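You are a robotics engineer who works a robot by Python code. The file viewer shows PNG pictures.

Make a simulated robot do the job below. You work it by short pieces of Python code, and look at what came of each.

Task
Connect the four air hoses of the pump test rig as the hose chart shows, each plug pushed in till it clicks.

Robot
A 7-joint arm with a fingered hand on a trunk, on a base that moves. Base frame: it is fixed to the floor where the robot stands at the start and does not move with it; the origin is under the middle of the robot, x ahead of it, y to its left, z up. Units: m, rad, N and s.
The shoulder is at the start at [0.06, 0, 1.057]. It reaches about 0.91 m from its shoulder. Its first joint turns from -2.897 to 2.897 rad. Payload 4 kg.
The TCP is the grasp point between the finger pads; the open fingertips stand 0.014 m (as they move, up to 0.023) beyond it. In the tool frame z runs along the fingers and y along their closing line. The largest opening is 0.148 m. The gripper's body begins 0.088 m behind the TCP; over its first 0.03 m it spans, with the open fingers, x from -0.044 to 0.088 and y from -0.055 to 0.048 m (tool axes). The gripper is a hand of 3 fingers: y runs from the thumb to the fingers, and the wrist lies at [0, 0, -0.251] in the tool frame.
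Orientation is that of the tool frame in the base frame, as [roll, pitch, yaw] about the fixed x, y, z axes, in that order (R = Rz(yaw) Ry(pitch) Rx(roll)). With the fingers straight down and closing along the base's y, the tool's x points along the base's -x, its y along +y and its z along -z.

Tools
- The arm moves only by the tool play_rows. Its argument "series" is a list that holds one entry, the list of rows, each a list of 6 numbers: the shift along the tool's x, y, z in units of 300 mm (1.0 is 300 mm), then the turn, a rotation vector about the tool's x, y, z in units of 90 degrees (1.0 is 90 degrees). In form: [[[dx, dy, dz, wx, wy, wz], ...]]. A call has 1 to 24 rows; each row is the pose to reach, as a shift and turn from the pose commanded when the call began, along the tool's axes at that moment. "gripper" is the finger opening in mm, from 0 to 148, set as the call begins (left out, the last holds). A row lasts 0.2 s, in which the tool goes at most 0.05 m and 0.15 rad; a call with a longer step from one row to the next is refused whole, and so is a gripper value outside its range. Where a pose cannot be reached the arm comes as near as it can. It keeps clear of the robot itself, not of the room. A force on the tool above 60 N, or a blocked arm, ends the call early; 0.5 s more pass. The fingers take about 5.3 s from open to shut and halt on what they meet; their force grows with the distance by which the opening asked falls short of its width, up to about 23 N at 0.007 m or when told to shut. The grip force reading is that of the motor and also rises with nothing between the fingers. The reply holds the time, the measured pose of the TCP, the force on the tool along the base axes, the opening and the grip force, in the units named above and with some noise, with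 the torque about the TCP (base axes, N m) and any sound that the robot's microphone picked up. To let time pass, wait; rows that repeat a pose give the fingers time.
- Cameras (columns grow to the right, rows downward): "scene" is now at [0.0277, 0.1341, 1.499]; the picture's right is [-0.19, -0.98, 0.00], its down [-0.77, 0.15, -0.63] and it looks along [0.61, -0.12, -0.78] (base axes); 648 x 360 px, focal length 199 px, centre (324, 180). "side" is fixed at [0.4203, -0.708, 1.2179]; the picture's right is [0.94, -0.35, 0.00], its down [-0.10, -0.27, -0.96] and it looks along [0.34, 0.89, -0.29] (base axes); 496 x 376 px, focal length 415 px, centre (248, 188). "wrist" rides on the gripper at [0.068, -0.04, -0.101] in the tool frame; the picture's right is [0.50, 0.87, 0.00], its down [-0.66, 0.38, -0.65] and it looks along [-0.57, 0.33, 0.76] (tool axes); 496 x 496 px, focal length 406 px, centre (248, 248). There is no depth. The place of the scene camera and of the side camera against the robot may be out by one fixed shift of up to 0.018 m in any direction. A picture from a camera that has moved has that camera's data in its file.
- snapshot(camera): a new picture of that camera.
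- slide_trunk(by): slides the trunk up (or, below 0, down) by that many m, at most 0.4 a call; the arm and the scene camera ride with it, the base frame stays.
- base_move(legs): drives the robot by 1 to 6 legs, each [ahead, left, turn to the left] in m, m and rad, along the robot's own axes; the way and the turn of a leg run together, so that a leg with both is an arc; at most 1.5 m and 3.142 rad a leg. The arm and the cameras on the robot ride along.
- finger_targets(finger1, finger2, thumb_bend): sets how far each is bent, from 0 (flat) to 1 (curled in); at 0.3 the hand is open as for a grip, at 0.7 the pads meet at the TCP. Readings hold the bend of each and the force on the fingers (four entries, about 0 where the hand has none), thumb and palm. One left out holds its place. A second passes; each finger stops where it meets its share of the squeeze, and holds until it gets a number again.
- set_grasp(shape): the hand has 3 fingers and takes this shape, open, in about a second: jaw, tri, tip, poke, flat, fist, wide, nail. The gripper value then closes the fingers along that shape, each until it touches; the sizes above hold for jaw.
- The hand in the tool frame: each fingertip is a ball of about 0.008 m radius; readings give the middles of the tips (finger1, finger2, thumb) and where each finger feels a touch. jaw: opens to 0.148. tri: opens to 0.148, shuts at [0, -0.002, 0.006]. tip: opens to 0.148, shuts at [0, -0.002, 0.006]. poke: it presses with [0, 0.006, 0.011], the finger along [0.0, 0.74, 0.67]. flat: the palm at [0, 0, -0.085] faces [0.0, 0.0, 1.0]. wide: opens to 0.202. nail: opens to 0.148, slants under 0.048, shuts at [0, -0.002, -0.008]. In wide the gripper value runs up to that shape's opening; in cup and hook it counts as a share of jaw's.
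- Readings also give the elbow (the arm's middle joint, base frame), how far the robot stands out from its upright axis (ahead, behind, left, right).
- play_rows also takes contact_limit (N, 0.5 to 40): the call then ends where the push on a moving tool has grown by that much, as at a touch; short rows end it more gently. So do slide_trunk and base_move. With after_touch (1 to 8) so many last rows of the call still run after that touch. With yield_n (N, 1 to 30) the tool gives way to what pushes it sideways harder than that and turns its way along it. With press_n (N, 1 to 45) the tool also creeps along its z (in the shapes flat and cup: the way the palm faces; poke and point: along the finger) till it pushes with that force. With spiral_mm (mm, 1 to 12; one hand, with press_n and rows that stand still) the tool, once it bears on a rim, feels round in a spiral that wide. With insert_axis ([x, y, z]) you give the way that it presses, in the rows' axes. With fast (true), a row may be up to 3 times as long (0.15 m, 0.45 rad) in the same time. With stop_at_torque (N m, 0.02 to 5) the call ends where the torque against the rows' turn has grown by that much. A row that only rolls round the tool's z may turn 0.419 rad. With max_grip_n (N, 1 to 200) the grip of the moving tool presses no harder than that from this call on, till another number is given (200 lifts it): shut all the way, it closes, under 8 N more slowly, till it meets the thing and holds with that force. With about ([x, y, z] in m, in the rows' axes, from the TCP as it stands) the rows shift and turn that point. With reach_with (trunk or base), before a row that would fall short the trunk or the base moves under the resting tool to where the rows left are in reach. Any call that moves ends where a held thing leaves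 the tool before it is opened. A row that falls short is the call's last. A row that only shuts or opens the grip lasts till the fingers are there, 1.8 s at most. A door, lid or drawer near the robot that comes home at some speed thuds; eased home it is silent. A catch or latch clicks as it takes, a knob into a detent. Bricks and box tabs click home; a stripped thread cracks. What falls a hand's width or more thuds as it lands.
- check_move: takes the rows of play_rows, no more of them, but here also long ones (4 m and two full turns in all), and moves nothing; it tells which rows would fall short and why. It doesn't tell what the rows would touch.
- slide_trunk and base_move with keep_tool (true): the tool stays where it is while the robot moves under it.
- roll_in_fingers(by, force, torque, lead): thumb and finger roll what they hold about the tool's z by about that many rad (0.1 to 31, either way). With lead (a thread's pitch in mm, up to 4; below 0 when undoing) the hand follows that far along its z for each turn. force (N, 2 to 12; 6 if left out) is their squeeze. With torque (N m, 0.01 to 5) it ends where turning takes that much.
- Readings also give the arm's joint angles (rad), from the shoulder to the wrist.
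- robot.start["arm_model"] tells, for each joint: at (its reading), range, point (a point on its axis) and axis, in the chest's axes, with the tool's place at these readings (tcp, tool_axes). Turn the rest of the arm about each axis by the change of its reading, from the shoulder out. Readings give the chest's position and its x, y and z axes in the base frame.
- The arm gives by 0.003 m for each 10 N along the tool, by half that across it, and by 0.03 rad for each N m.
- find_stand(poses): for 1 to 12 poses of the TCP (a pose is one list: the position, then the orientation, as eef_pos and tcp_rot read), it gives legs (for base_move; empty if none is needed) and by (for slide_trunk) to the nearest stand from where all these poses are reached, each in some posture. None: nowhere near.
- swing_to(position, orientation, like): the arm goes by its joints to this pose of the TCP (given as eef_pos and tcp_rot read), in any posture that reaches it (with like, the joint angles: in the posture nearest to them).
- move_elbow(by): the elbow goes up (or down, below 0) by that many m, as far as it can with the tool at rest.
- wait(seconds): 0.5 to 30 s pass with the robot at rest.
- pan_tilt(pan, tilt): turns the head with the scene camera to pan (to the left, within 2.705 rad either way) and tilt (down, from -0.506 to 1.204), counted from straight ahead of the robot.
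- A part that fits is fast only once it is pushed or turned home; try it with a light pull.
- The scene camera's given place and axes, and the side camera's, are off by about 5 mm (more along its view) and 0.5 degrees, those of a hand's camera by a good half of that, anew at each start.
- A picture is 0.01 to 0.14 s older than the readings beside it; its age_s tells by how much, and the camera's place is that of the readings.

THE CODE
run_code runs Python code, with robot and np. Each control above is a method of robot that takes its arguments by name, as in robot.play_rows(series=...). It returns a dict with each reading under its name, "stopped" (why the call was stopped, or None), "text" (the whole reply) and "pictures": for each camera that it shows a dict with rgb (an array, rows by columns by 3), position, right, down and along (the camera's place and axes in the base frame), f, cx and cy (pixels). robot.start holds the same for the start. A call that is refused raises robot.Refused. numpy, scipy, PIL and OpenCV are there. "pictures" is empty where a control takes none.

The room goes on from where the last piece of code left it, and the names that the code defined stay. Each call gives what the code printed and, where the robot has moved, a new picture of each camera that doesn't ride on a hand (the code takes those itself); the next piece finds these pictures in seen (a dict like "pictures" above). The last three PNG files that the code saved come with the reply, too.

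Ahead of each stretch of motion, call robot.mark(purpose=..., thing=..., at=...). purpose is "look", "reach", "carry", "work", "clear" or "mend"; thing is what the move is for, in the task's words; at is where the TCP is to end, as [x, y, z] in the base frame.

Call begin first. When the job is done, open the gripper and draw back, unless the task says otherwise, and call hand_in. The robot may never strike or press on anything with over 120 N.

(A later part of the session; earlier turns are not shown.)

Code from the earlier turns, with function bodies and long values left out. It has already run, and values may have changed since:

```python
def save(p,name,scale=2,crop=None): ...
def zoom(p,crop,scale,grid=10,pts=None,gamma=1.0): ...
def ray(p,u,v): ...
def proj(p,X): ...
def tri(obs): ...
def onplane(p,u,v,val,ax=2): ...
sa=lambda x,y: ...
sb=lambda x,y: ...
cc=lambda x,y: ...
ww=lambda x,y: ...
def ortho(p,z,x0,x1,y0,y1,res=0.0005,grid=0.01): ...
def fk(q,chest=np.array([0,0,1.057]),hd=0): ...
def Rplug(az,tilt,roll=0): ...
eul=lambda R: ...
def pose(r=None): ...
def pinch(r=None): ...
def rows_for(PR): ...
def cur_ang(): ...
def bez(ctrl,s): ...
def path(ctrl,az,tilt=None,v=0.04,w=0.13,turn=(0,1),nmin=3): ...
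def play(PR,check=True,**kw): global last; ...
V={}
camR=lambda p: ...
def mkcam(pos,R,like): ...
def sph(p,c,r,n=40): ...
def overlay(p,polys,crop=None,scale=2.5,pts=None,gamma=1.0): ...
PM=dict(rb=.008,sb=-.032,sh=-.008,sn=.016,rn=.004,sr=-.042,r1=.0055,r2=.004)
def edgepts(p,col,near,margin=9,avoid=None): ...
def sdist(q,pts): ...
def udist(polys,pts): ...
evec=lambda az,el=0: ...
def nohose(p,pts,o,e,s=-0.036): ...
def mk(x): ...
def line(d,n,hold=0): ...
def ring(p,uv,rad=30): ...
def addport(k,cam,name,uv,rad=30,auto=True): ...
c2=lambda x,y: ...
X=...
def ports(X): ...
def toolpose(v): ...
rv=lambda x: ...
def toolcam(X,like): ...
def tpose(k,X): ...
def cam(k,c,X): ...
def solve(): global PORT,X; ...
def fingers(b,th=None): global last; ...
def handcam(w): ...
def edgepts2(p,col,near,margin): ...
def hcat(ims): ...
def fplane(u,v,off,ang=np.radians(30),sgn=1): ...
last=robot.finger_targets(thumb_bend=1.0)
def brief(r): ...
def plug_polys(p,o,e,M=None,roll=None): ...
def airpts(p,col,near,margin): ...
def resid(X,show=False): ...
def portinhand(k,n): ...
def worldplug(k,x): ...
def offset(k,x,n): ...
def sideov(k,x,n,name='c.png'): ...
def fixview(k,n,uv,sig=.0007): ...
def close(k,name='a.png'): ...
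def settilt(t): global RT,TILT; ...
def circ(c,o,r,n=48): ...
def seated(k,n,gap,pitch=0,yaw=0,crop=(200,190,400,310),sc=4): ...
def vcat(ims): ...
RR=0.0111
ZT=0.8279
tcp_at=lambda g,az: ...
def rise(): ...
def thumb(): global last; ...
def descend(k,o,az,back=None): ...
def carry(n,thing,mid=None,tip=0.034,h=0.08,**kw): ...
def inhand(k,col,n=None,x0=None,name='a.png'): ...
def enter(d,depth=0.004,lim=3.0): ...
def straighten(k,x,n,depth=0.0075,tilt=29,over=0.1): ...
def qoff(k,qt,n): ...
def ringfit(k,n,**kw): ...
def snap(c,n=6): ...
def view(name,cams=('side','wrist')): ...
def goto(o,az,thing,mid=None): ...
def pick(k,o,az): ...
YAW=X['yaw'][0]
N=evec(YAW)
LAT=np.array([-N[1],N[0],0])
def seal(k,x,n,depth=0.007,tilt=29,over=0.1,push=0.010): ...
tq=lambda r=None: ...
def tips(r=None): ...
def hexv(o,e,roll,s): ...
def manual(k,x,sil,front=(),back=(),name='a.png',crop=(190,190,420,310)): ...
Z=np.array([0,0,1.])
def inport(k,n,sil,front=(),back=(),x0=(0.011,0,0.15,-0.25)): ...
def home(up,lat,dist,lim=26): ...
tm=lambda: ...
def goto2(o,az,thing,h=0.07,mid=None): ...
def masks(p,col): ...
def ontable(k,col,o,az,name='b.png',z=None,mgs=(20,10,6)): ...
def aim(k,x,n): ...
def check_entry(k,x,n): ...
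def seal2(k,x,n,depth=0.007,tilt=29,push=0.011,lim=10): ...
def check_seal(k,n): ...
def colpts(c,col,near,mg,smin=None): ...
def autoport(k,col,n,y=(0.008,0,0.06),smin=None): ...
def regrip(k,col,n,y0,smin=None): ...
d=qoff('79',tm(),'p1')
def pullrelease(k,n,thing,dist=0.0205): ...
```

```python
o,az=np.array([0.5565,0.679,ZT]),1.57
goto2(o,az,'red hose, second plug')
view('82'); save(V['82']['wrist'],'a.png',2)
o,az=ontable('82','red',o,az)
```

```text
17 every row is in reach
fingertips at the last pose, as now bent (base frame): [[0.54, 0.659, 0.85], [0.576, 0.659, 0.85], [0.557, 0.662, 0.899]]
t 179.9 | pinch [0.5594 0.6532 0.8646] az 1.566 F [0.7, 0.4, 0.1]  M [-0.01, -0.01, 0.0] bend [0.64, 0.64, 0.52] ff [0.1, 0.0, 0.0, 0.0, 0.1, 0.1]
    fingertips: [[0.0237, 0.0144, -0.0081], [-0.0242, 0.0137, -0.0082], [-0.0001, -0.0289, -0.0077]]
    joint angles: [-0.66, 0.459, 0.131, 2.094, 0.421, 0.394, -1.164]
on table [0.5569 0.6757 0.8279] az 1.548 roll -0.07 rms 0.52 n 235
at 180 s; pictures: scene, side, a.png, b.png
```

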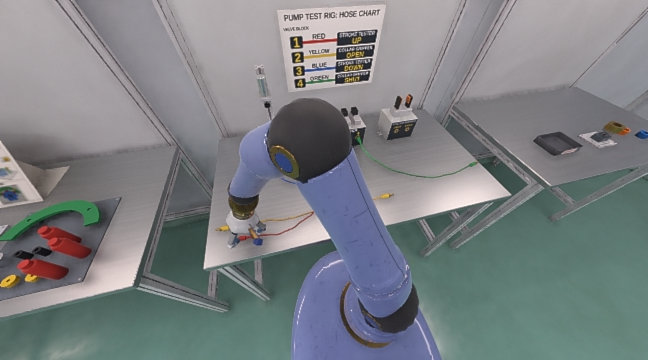

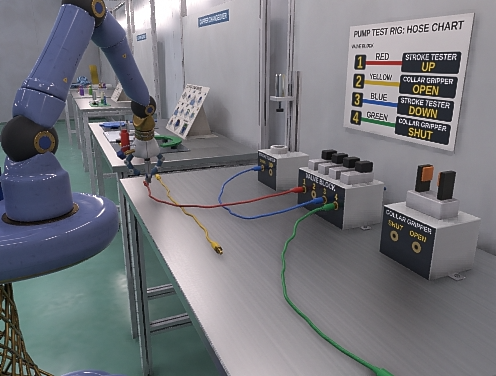

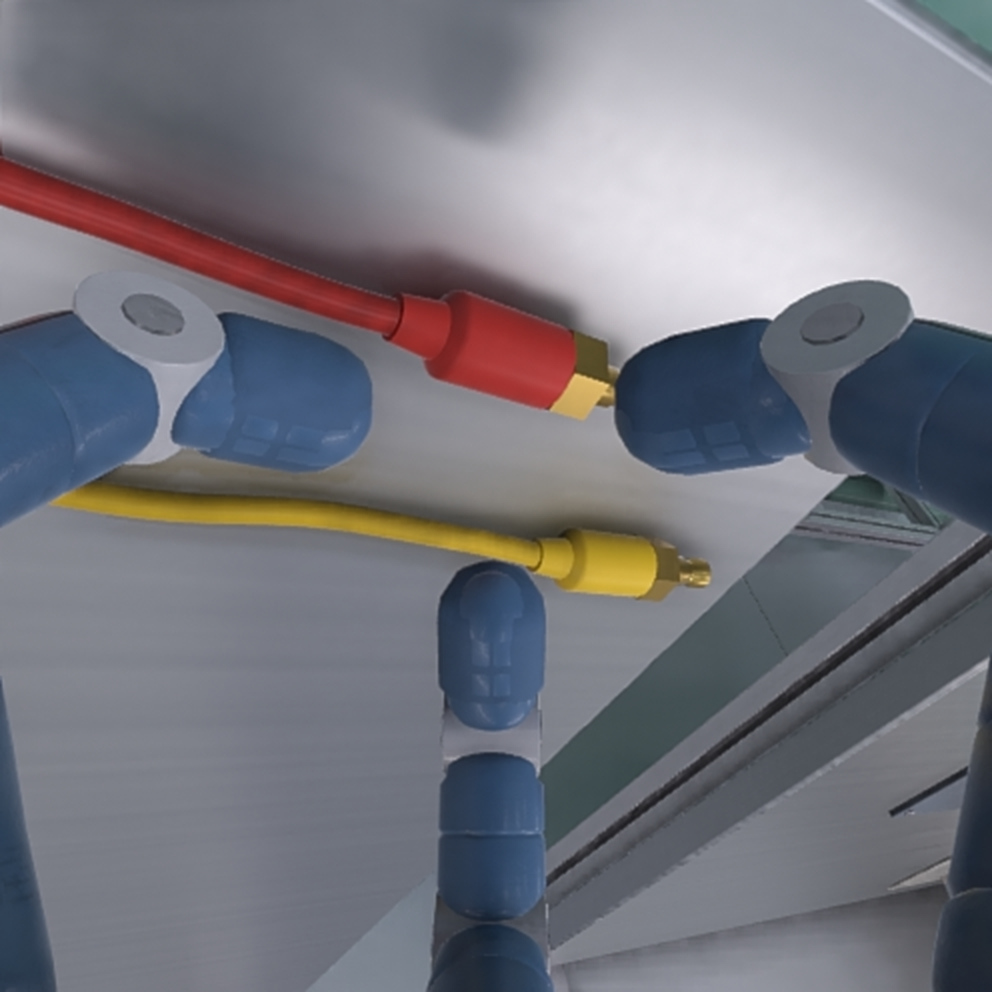

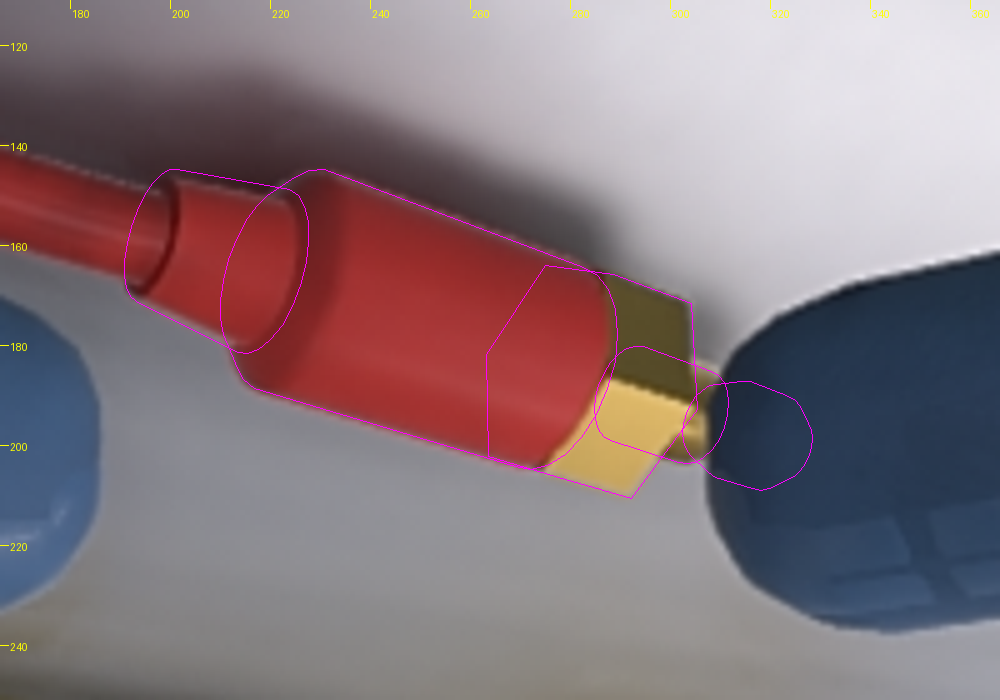

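```python
oy,azy=ontable('82','yellow',np.array([0.606,0.736,ZT]),1.58,'c.png')
ok=pick('82',o,az); print(ok,tips())
view('83'); x=inhand('83','red',None,x0=[0.023,0,-0.001,0,0.0,0.03],name='b.png')
assert ok and min(last['finger forces'][:2])>4 and 0.018<x[0]<0.028
carry('up','red hose plug to STROKE TESTER UP',mid=[np.array([0.68,0.56,1.00])],tip=0.040,h=0.13)
view('84'); x=inhand('84','red','up',x0=None); d=offset('84',x,'up'); sideov('84',x,'up')
```

```text
on table [0.6053 0.7371 0.8279] az 1.609 roll -0.05 rms 0.82 n 188
t 184.0 | pinch [0.5559 0.647  0.8278] az 1.550 F [0.6, 0.8, 1.0]  M [0.01, 0.02, 0.0] bend [0.64, 0.64, 1.0] ff [0.3, 0.8, 0.0, 0.0, 0.1, 0.0]
    fingertips: [[0.0237, 0.0144, -0.0081], [-0.0242, 0.0137, -0.0082], [0.0006, 0.0283, -0.0376]]
    touch: [-, [-0.0222, 0.0077, 0.0004], -]
    joint angles: [-0.606, 0.545, 0.187, 2.122, 0.456, 0.29, -1.211]
    a touch in row 11; it went on from row 14
t 185.3 | pinch [0.5556 0.647  0.8279] az 1.550 F [-1.0, 0.8, 2.5] [0.33, 0.5, 2.86] M [-0.01, 0.02, 0.0] bend [0.74, 0.72, 1.0] ff [6.1, 5.3, 0.0, 0.0, 0.0, 0.0]
    fingertips: [[0.0132, 0.0042, -0.0129], [-0.0153, 0.0073, -0.0098], [-0.0004, 0.0275, -0.0412]]
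    touch: [[0.0056, 0.0053, -0.0062], [-0.0087, 0.0072, -0.0081], -]
    joint angles: [-0.606, 0.545, 0.187, 2.122, 0.456, 0.29, -1.211]
grip 6.0 0.0241
True [0.5566 0.6438 0.8304]
in hand: shoulder [ 0.0228 -0.0017 -0.0002] yaw,pitch,roll [-0.0238  0.0113  0.0576] tips mid [-0.0032 -0.001   0.0025] tip [ 0.0398 -0.0021 -0.    ] cost 22.4 n 135
check: every row is in reach
fingertips at the last pose, as now bent (base frame): [[0.873, 0.496, 0.879], [0.878, 0.468, 0.877], [0.887, 0.484, 0.913]]
t 189.4 | pinch [0.8788 0.4842 0.874 ] az 0.066 F [-0.8, -0.2, -0.3]  M [0.01, 0.0, -0.02] bend [0.74, 0.71, 1.0] ff [5.6, 5.1, 0.1, 0.0, 0.0, 0.0]
    fingertips: [[0.0127, 0.0053, -0.0128], [-0.0153, 0.0073, -0.0098], [-0.0004, 0.0275, -0.0412]]
    touch: [[0.0053, 0.0055, -0.0066], [-0.0099, 0.0076, -0.0081], -]
    joint angles: [-0.609, 0.848, -0.45, 1.396, 0.398, 0.674, 0.014]
ring 84 [386.9268 283.7184] shift [-0.0001 -0.0003  0.0003] R 0.01110 n 64 cost 10.2
in hand: shoulder [ 0.0231 -0.002   0.0011] yaw,pitch,roll [-0.0268  0.06    0.1481] tips mid [-0.0026 -0.0013  0.0026] tip [ 0.04   -0.0025  0.0022] cost 50.0 n 166
port - tip (ahead,left,up) [ 0.0159  0.0004 -0.0018] plug yaw,pitch [-0.027  0.059]
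at 189 s; pictures: scene, side, b.png, a.png, c.png
```

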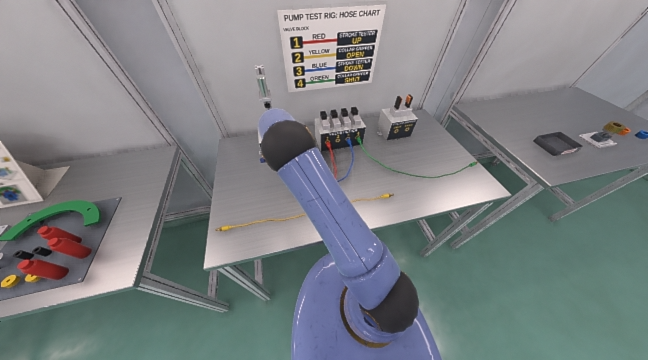

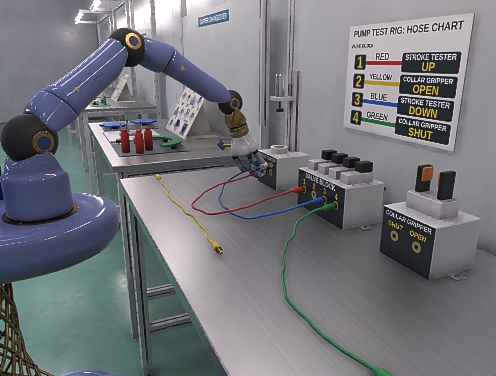

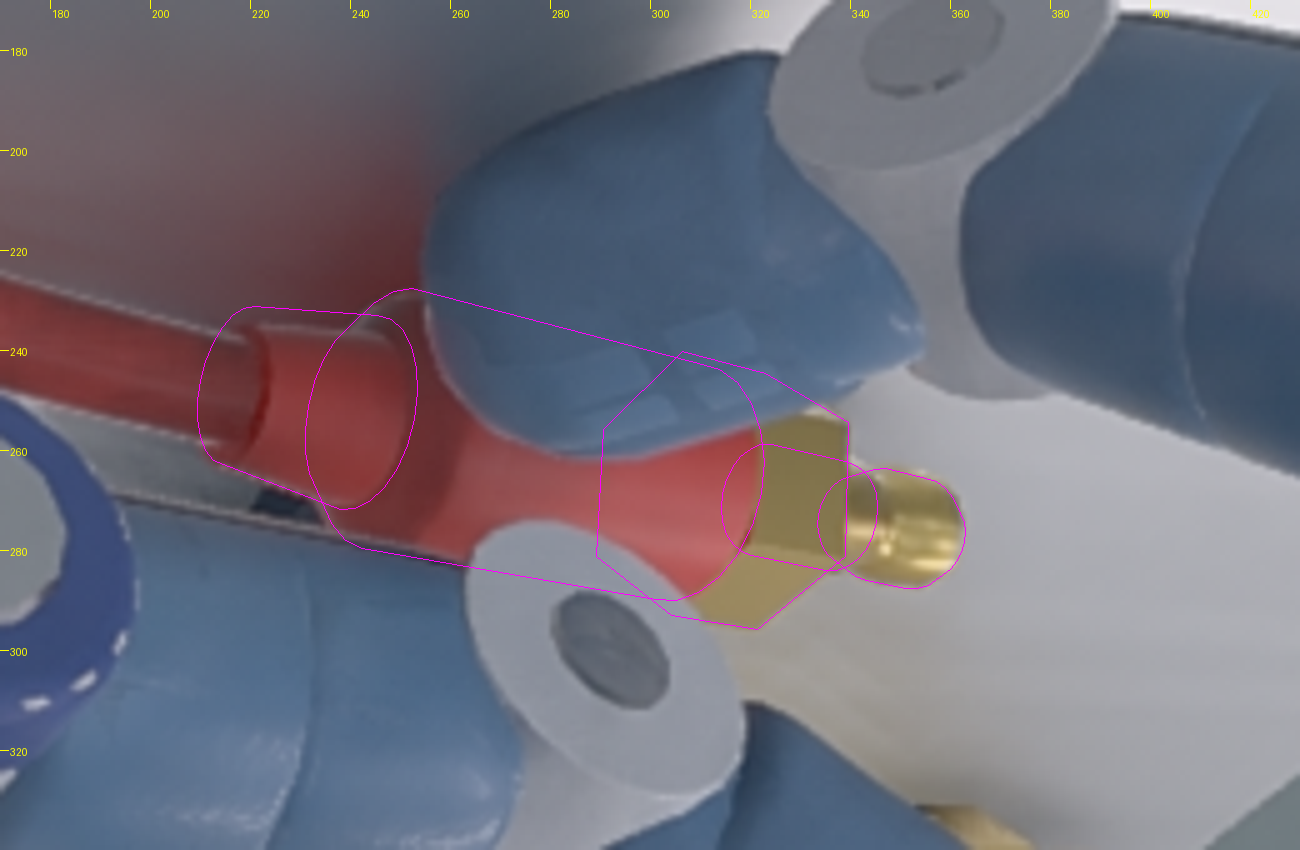

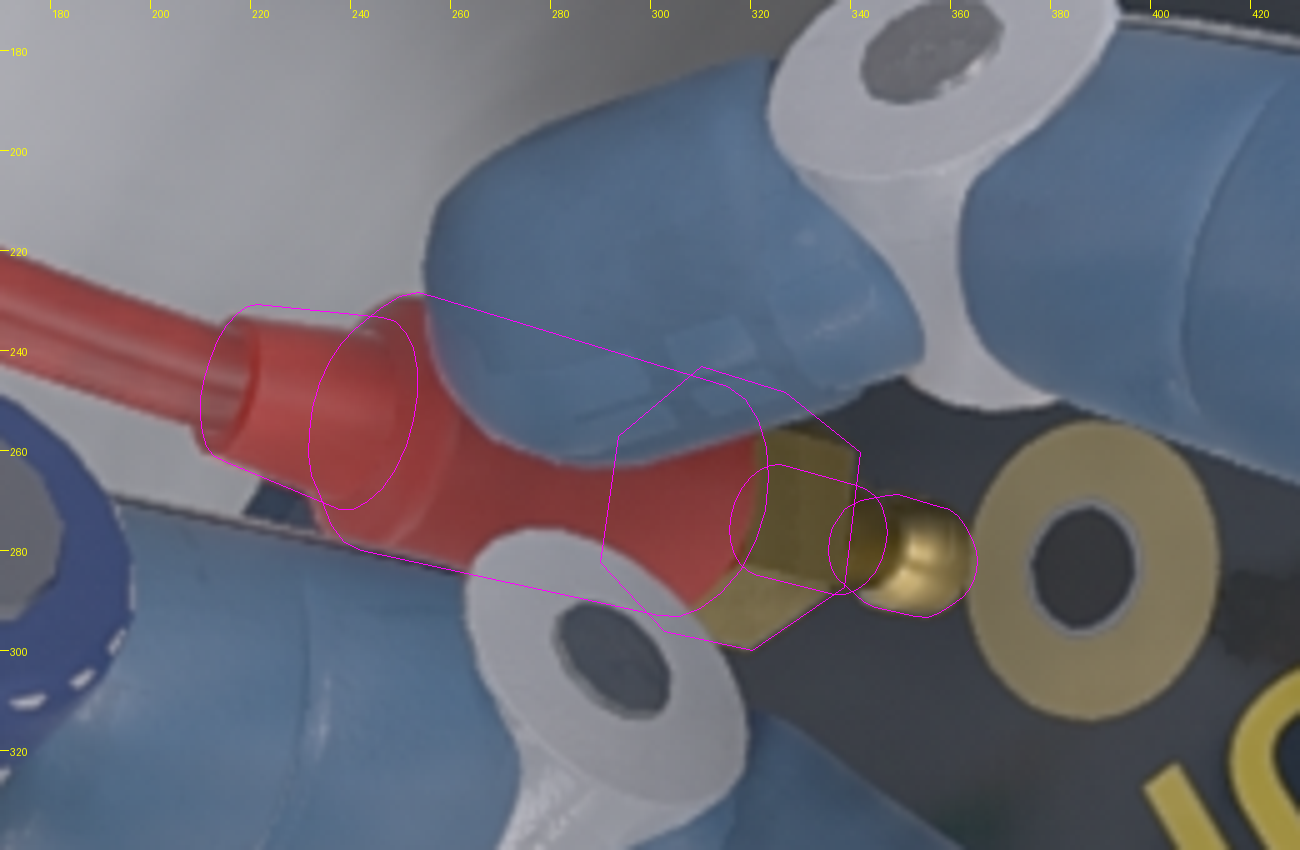

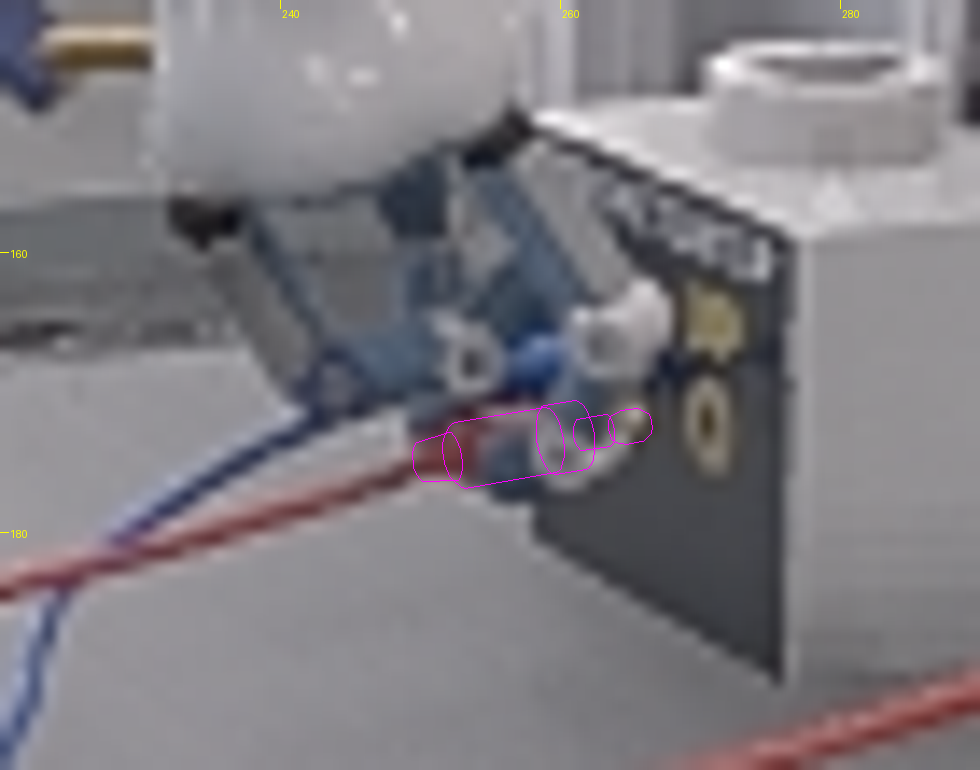

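```python
robot.mark(purpose='work',thing='red hose plug into STROKE TESTER UP',at=tcp_at(PORT['up']-N*0.028,YAW))
enter(aim('84',x,'up'),0.005); check_entry('85',x,'up')
```

```text
t 191.5 | pinch [0.8982 0.4861 0.8744] az 0.065 F [-0.5, -1.2, -0.7]  M [0.02, 0.04, 0.02] bend [0.74, 0.71, 1.0] ff [5.7, 5.2, 0.0, 0.1, 0.0, 0.0]
    fingertips: [[0.0133, 0.0041, -0.0131], [-0.0153, 0.0073, -0.0098], [-0.0004, 0.0275, -0.0412]]
    touch: [[0.0054, 0.0045, -0.0075], [-0.0098, 0.0071, -0.0079], -]
    joint angles: [-0.579, 0.904, -0.447, 1.285, 0.396, 0.728, 0.024]
ring 85 [346.6769 276.5698] shift [0.0001 0.0002 0.0005] R 0.01110 n 38 cost 2.3
port - tip (ahead,left,up) [-0.0047 -0.0002 -0.0024] plug yaw,pitch [-0.028  0.06 ]
at 192 s; pictures: scene, side, a.png, b.png
```

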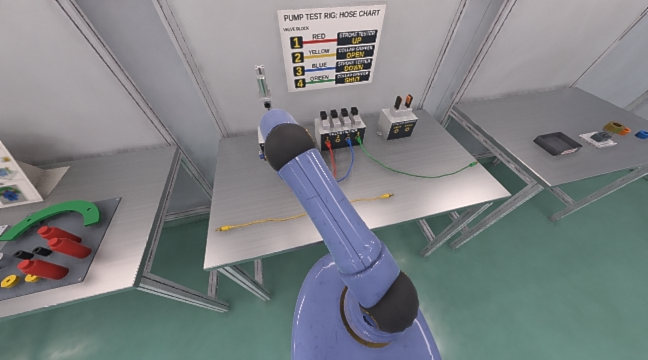

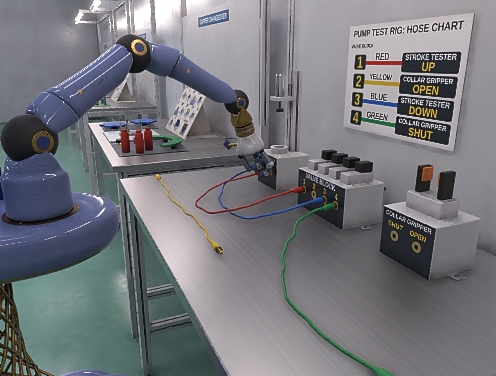

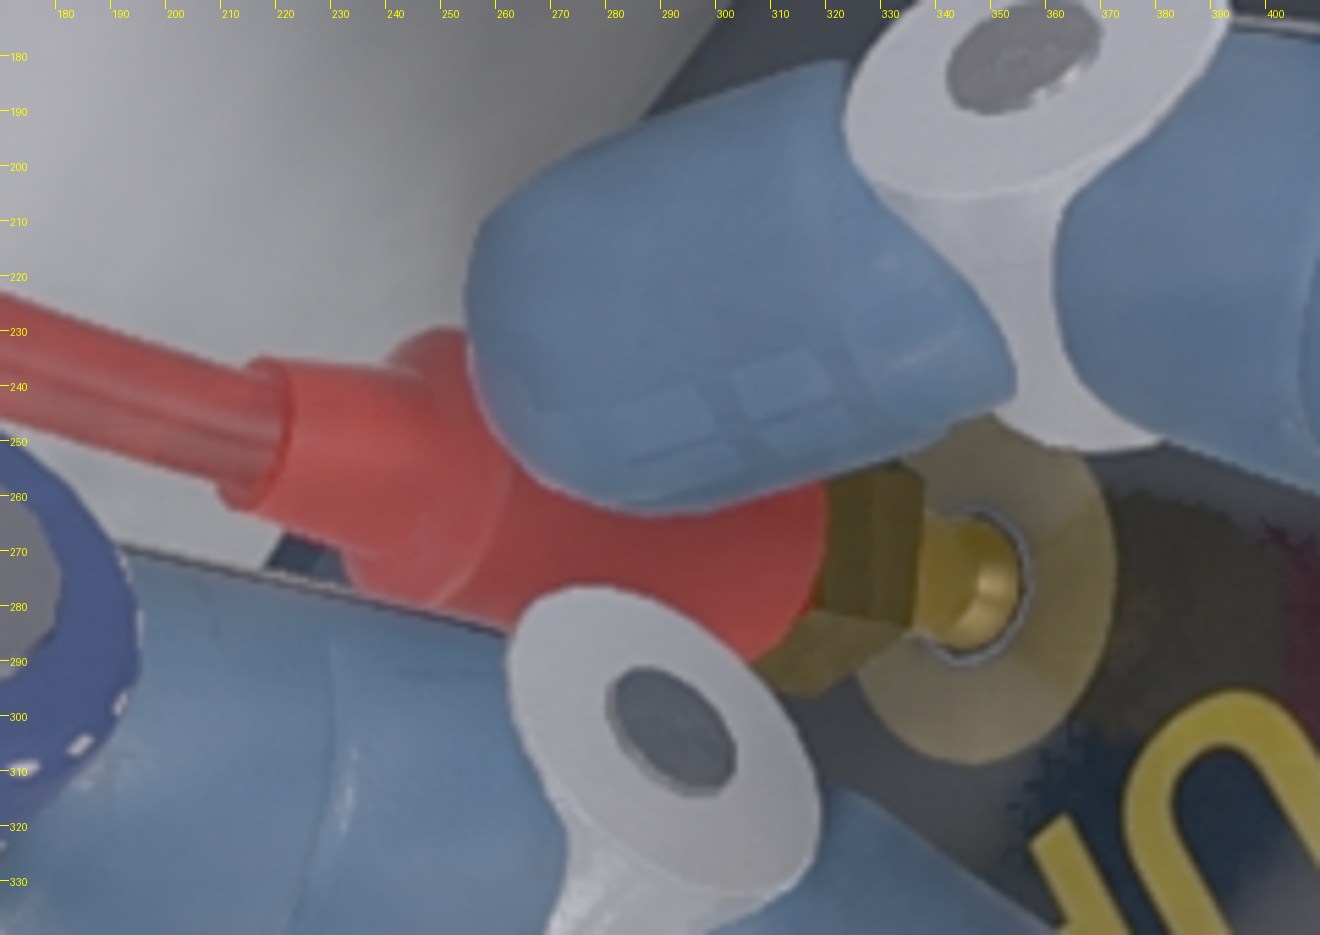

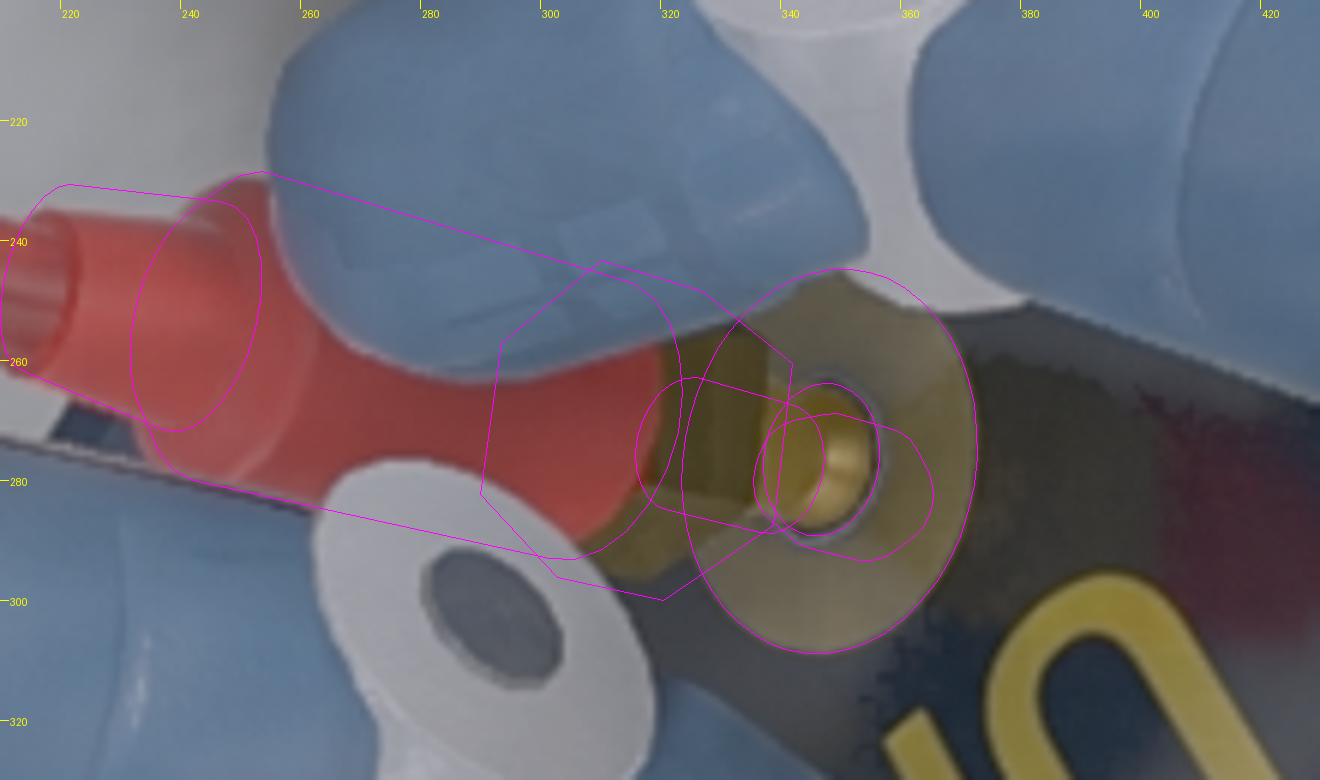

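```python
qt,L=seal2('85',x,'up'); check_seal('86','up'); ow,ew,y,md=autoport('86','red','up')
```

```text
L 0.0414 move [0.0022, -0.0014, 0.0001]
t 193.7 | pinch [0.9114 0.4853 0.8742] az 0.067 F [-4.3, 0.5, -0.5]  M [0.0, -0.04, 0.03] bend [0.74, 0.72, 1.0] ff [6.3, 5.8, 0.0, 0.1, 0.1, 0.0]
    fingertips: [[0.0126, 0.0038, -0.0139], [-0.0151, 0.0047, -0.01], [-0.0004, 0.0275, -0.0412]]
    touch: [[0.0044, 0.0041, -0.0082], [-0.0106, 0.0039, -0.0093], -]
    joint angles: [-0.606, 0.853, -0.429, 1.461, 0.421, 0.41, -0.012]
ring 86 [322.6006 260.1145] shift [ 0.0003  0.0006 -0.0004] R 0.01110 n 31 cost 3.1
port - pinch point [0.0253 0.0008 0.0015]
port - pinch point [0.028  0.0025 0.0022]
port - pinch point [ 0.0293  0.0007 -0.0007]
gap,yaw,pitch [ 0.0123 -0.009   0.0059] med 0.70 n 27
at 194 s; pictures: scene, side, a.png, b.png
```

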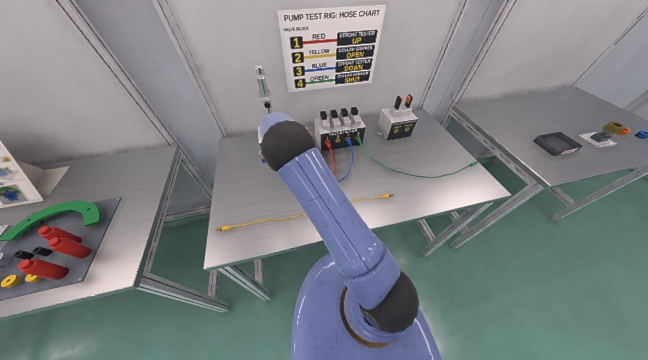

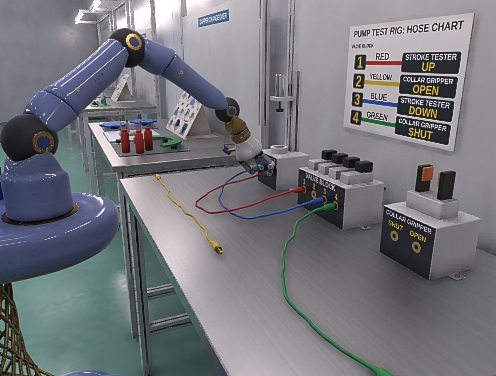

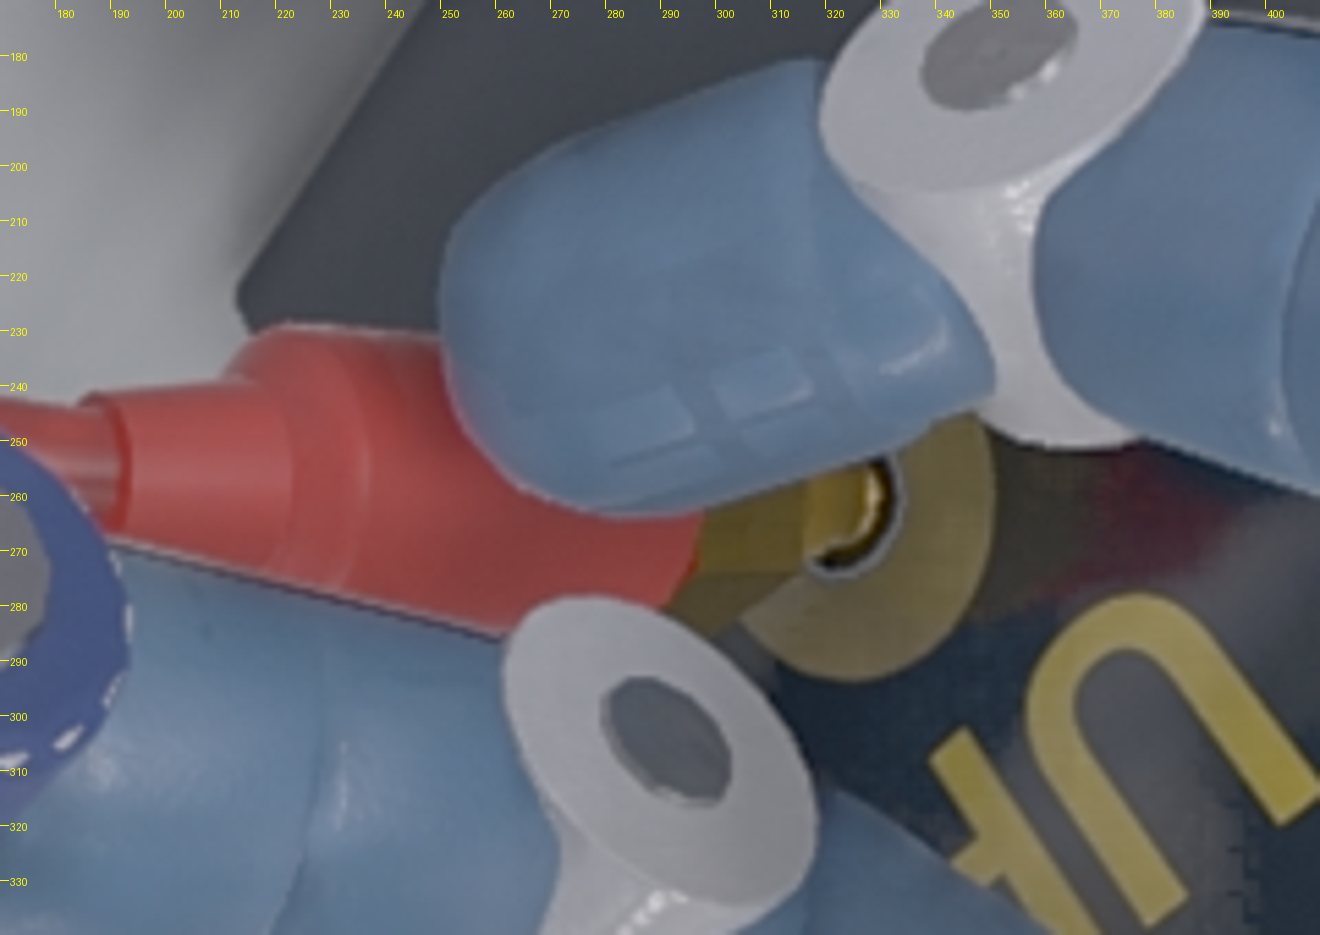

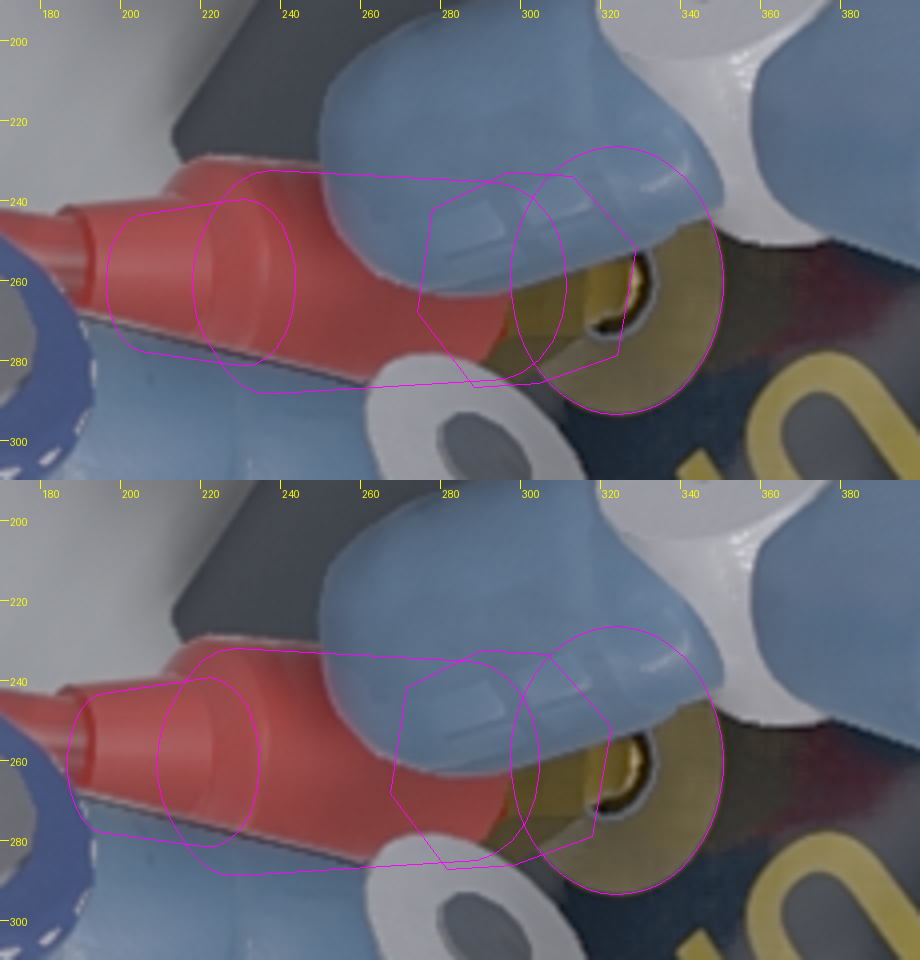

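```python
fingers(1.0); close('87'); ringfit('87','up'); d=qoff('87',tq(),'up'); qoff('87',tm(),'up'); ow,ew,y,md=autoport('87','red','up',y)
c=cam('87','wrist',X); overlay(c,plug_polys(c,ow,ew,PM,0.3)+[circ(c,PORT['up'],RR)],(170,190,400,310),5.5,gamma=.6).save('b.png')
```

```text
t 194.6 | pinch [0.9109 0.4847 0.8759] az 0.067 F [-3.7, 0.1, 1.7] [-4.54, 0.1, 1.91] M [0.0, -0.03, 0.0] bend [0.73, 0.72, 1.0] ff [8.1, 7.6, 0.1, 0.1, 0.0, 0.0]
    fingertips: [[0.012, 0.0018, -0.0098], [-0.0147, 0.0028, -0.0077], [-0.0004, 0.0275, -0.0412]]
    touch: [[0.0051, 0.0019, -0.0045], [-0.0088, 0.0029, -0.0062], -]
    joint angles: [-0.606, 0.85, -0.429, 1.459, 0.419, 0.412, -0.012]
grip 7.7 0.0278
ring 87 [319.2341 255.5774] shift [0.0001 0.0002 0.    ] R 0.01110 n 32 cost 2.2
port - pinch point [0.0277 0.0012 0.0039]
port - pinch point [0.0295 0.0007 0.001 ]
gap,yaw,pitch [0.0088 0.0641 0.1622] med 0.71 n 41
at 195 s; pictures: scene, side, a.png, b.png
```

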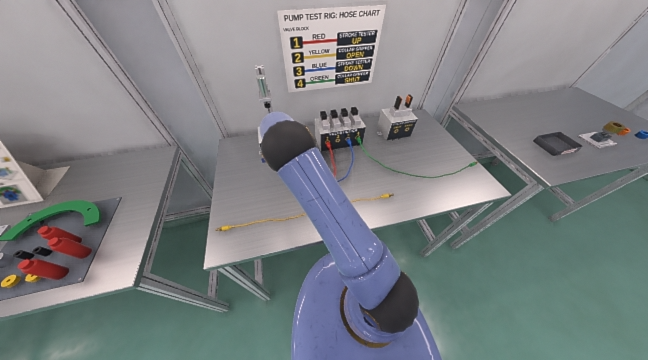

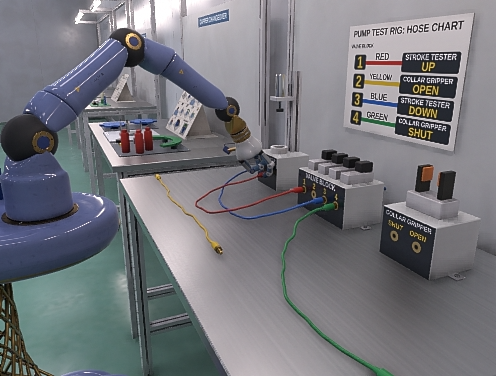

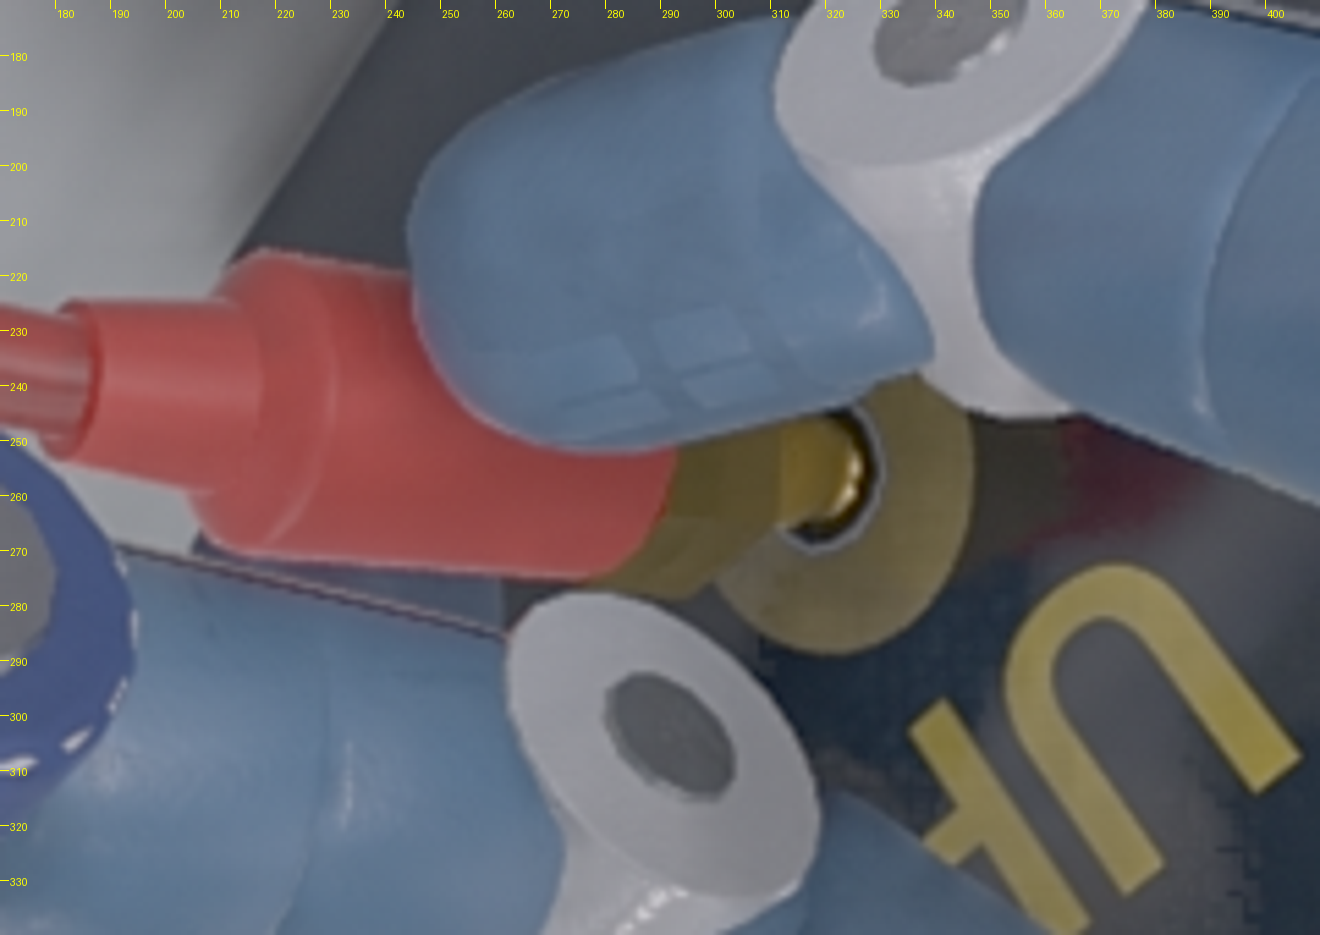

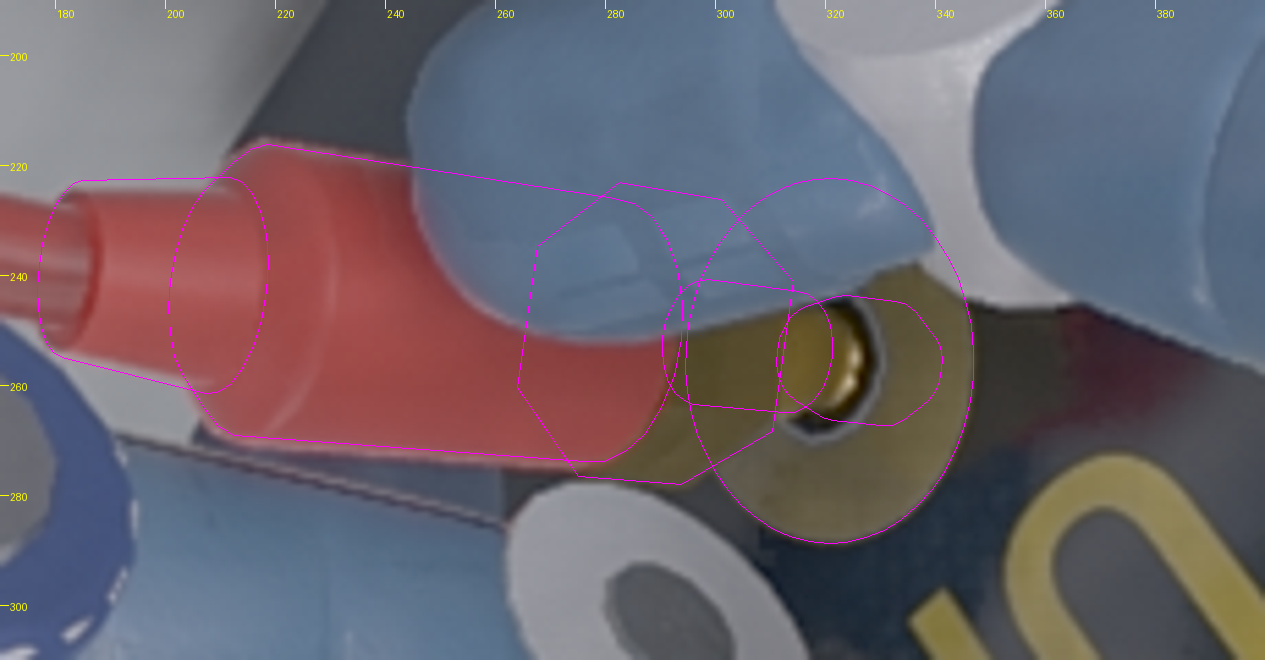

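```python
p,R=pose(); dl=Z*0.0046+LAT*0.0011
play([(p+dl*u+N*s,R) for u,s in ((.4,0),(.85,.001),(1,.003),(1,.005),(1,.0068),(1,.0068))],check=False,contact_limit=10)
close('88'); ringfit('88','up'); d=qoff('88',tq(),'up'); qoff('88',tm(),'up'); ow,ew,y,md=autoport('88','red','up')
c=cam('88','wrist',X); overlay(c,plug_polys(c,ow,ew,PM,0.3)+[circ(c,PORT['up'],RR)],(170,190,400,310),5.5,gamma=.6).save('b.png')
```

```text
t 196.1 | pinch [0.9183 0.4852 0.8815] az 0.068 F [-5.9, 0.8, -1.4]  M [-0.02, -0.02, 0.0] bend [0.74, 0.72, 1.0] ff [7.5, 7.5, 0.0, 0.1, 0.0, 0.0]
    fingertips: [[0.0122, 0.0002, -0.0087], [-0.0153, 0.002, -0.0069], [-0.0003, 0.0281, -0.039]]
    touch: [[0.005, 0.0013, -0.0031], [-0.0091, 0.0026, -0.004], -]
    joint angles: [-0.604, 0.86, -0.436, 1.424, 0.414, 0.44, -0.003]
ring 88 [299.1309 247.3858] shift [-0.0001  0.0002 -0.0006] R 0.01110 n 18 cost 1.4
port - pinch point [0.0204 0.0009 0.0018]
port - pinch point [ 0.0232  0.0004 -0.0016]
gap,yaw,pitch [ 0.0068 -0.0145  0.0009] med 0.79 n 46
at 196 s; pictures: scene, side, a.png, b.png
```

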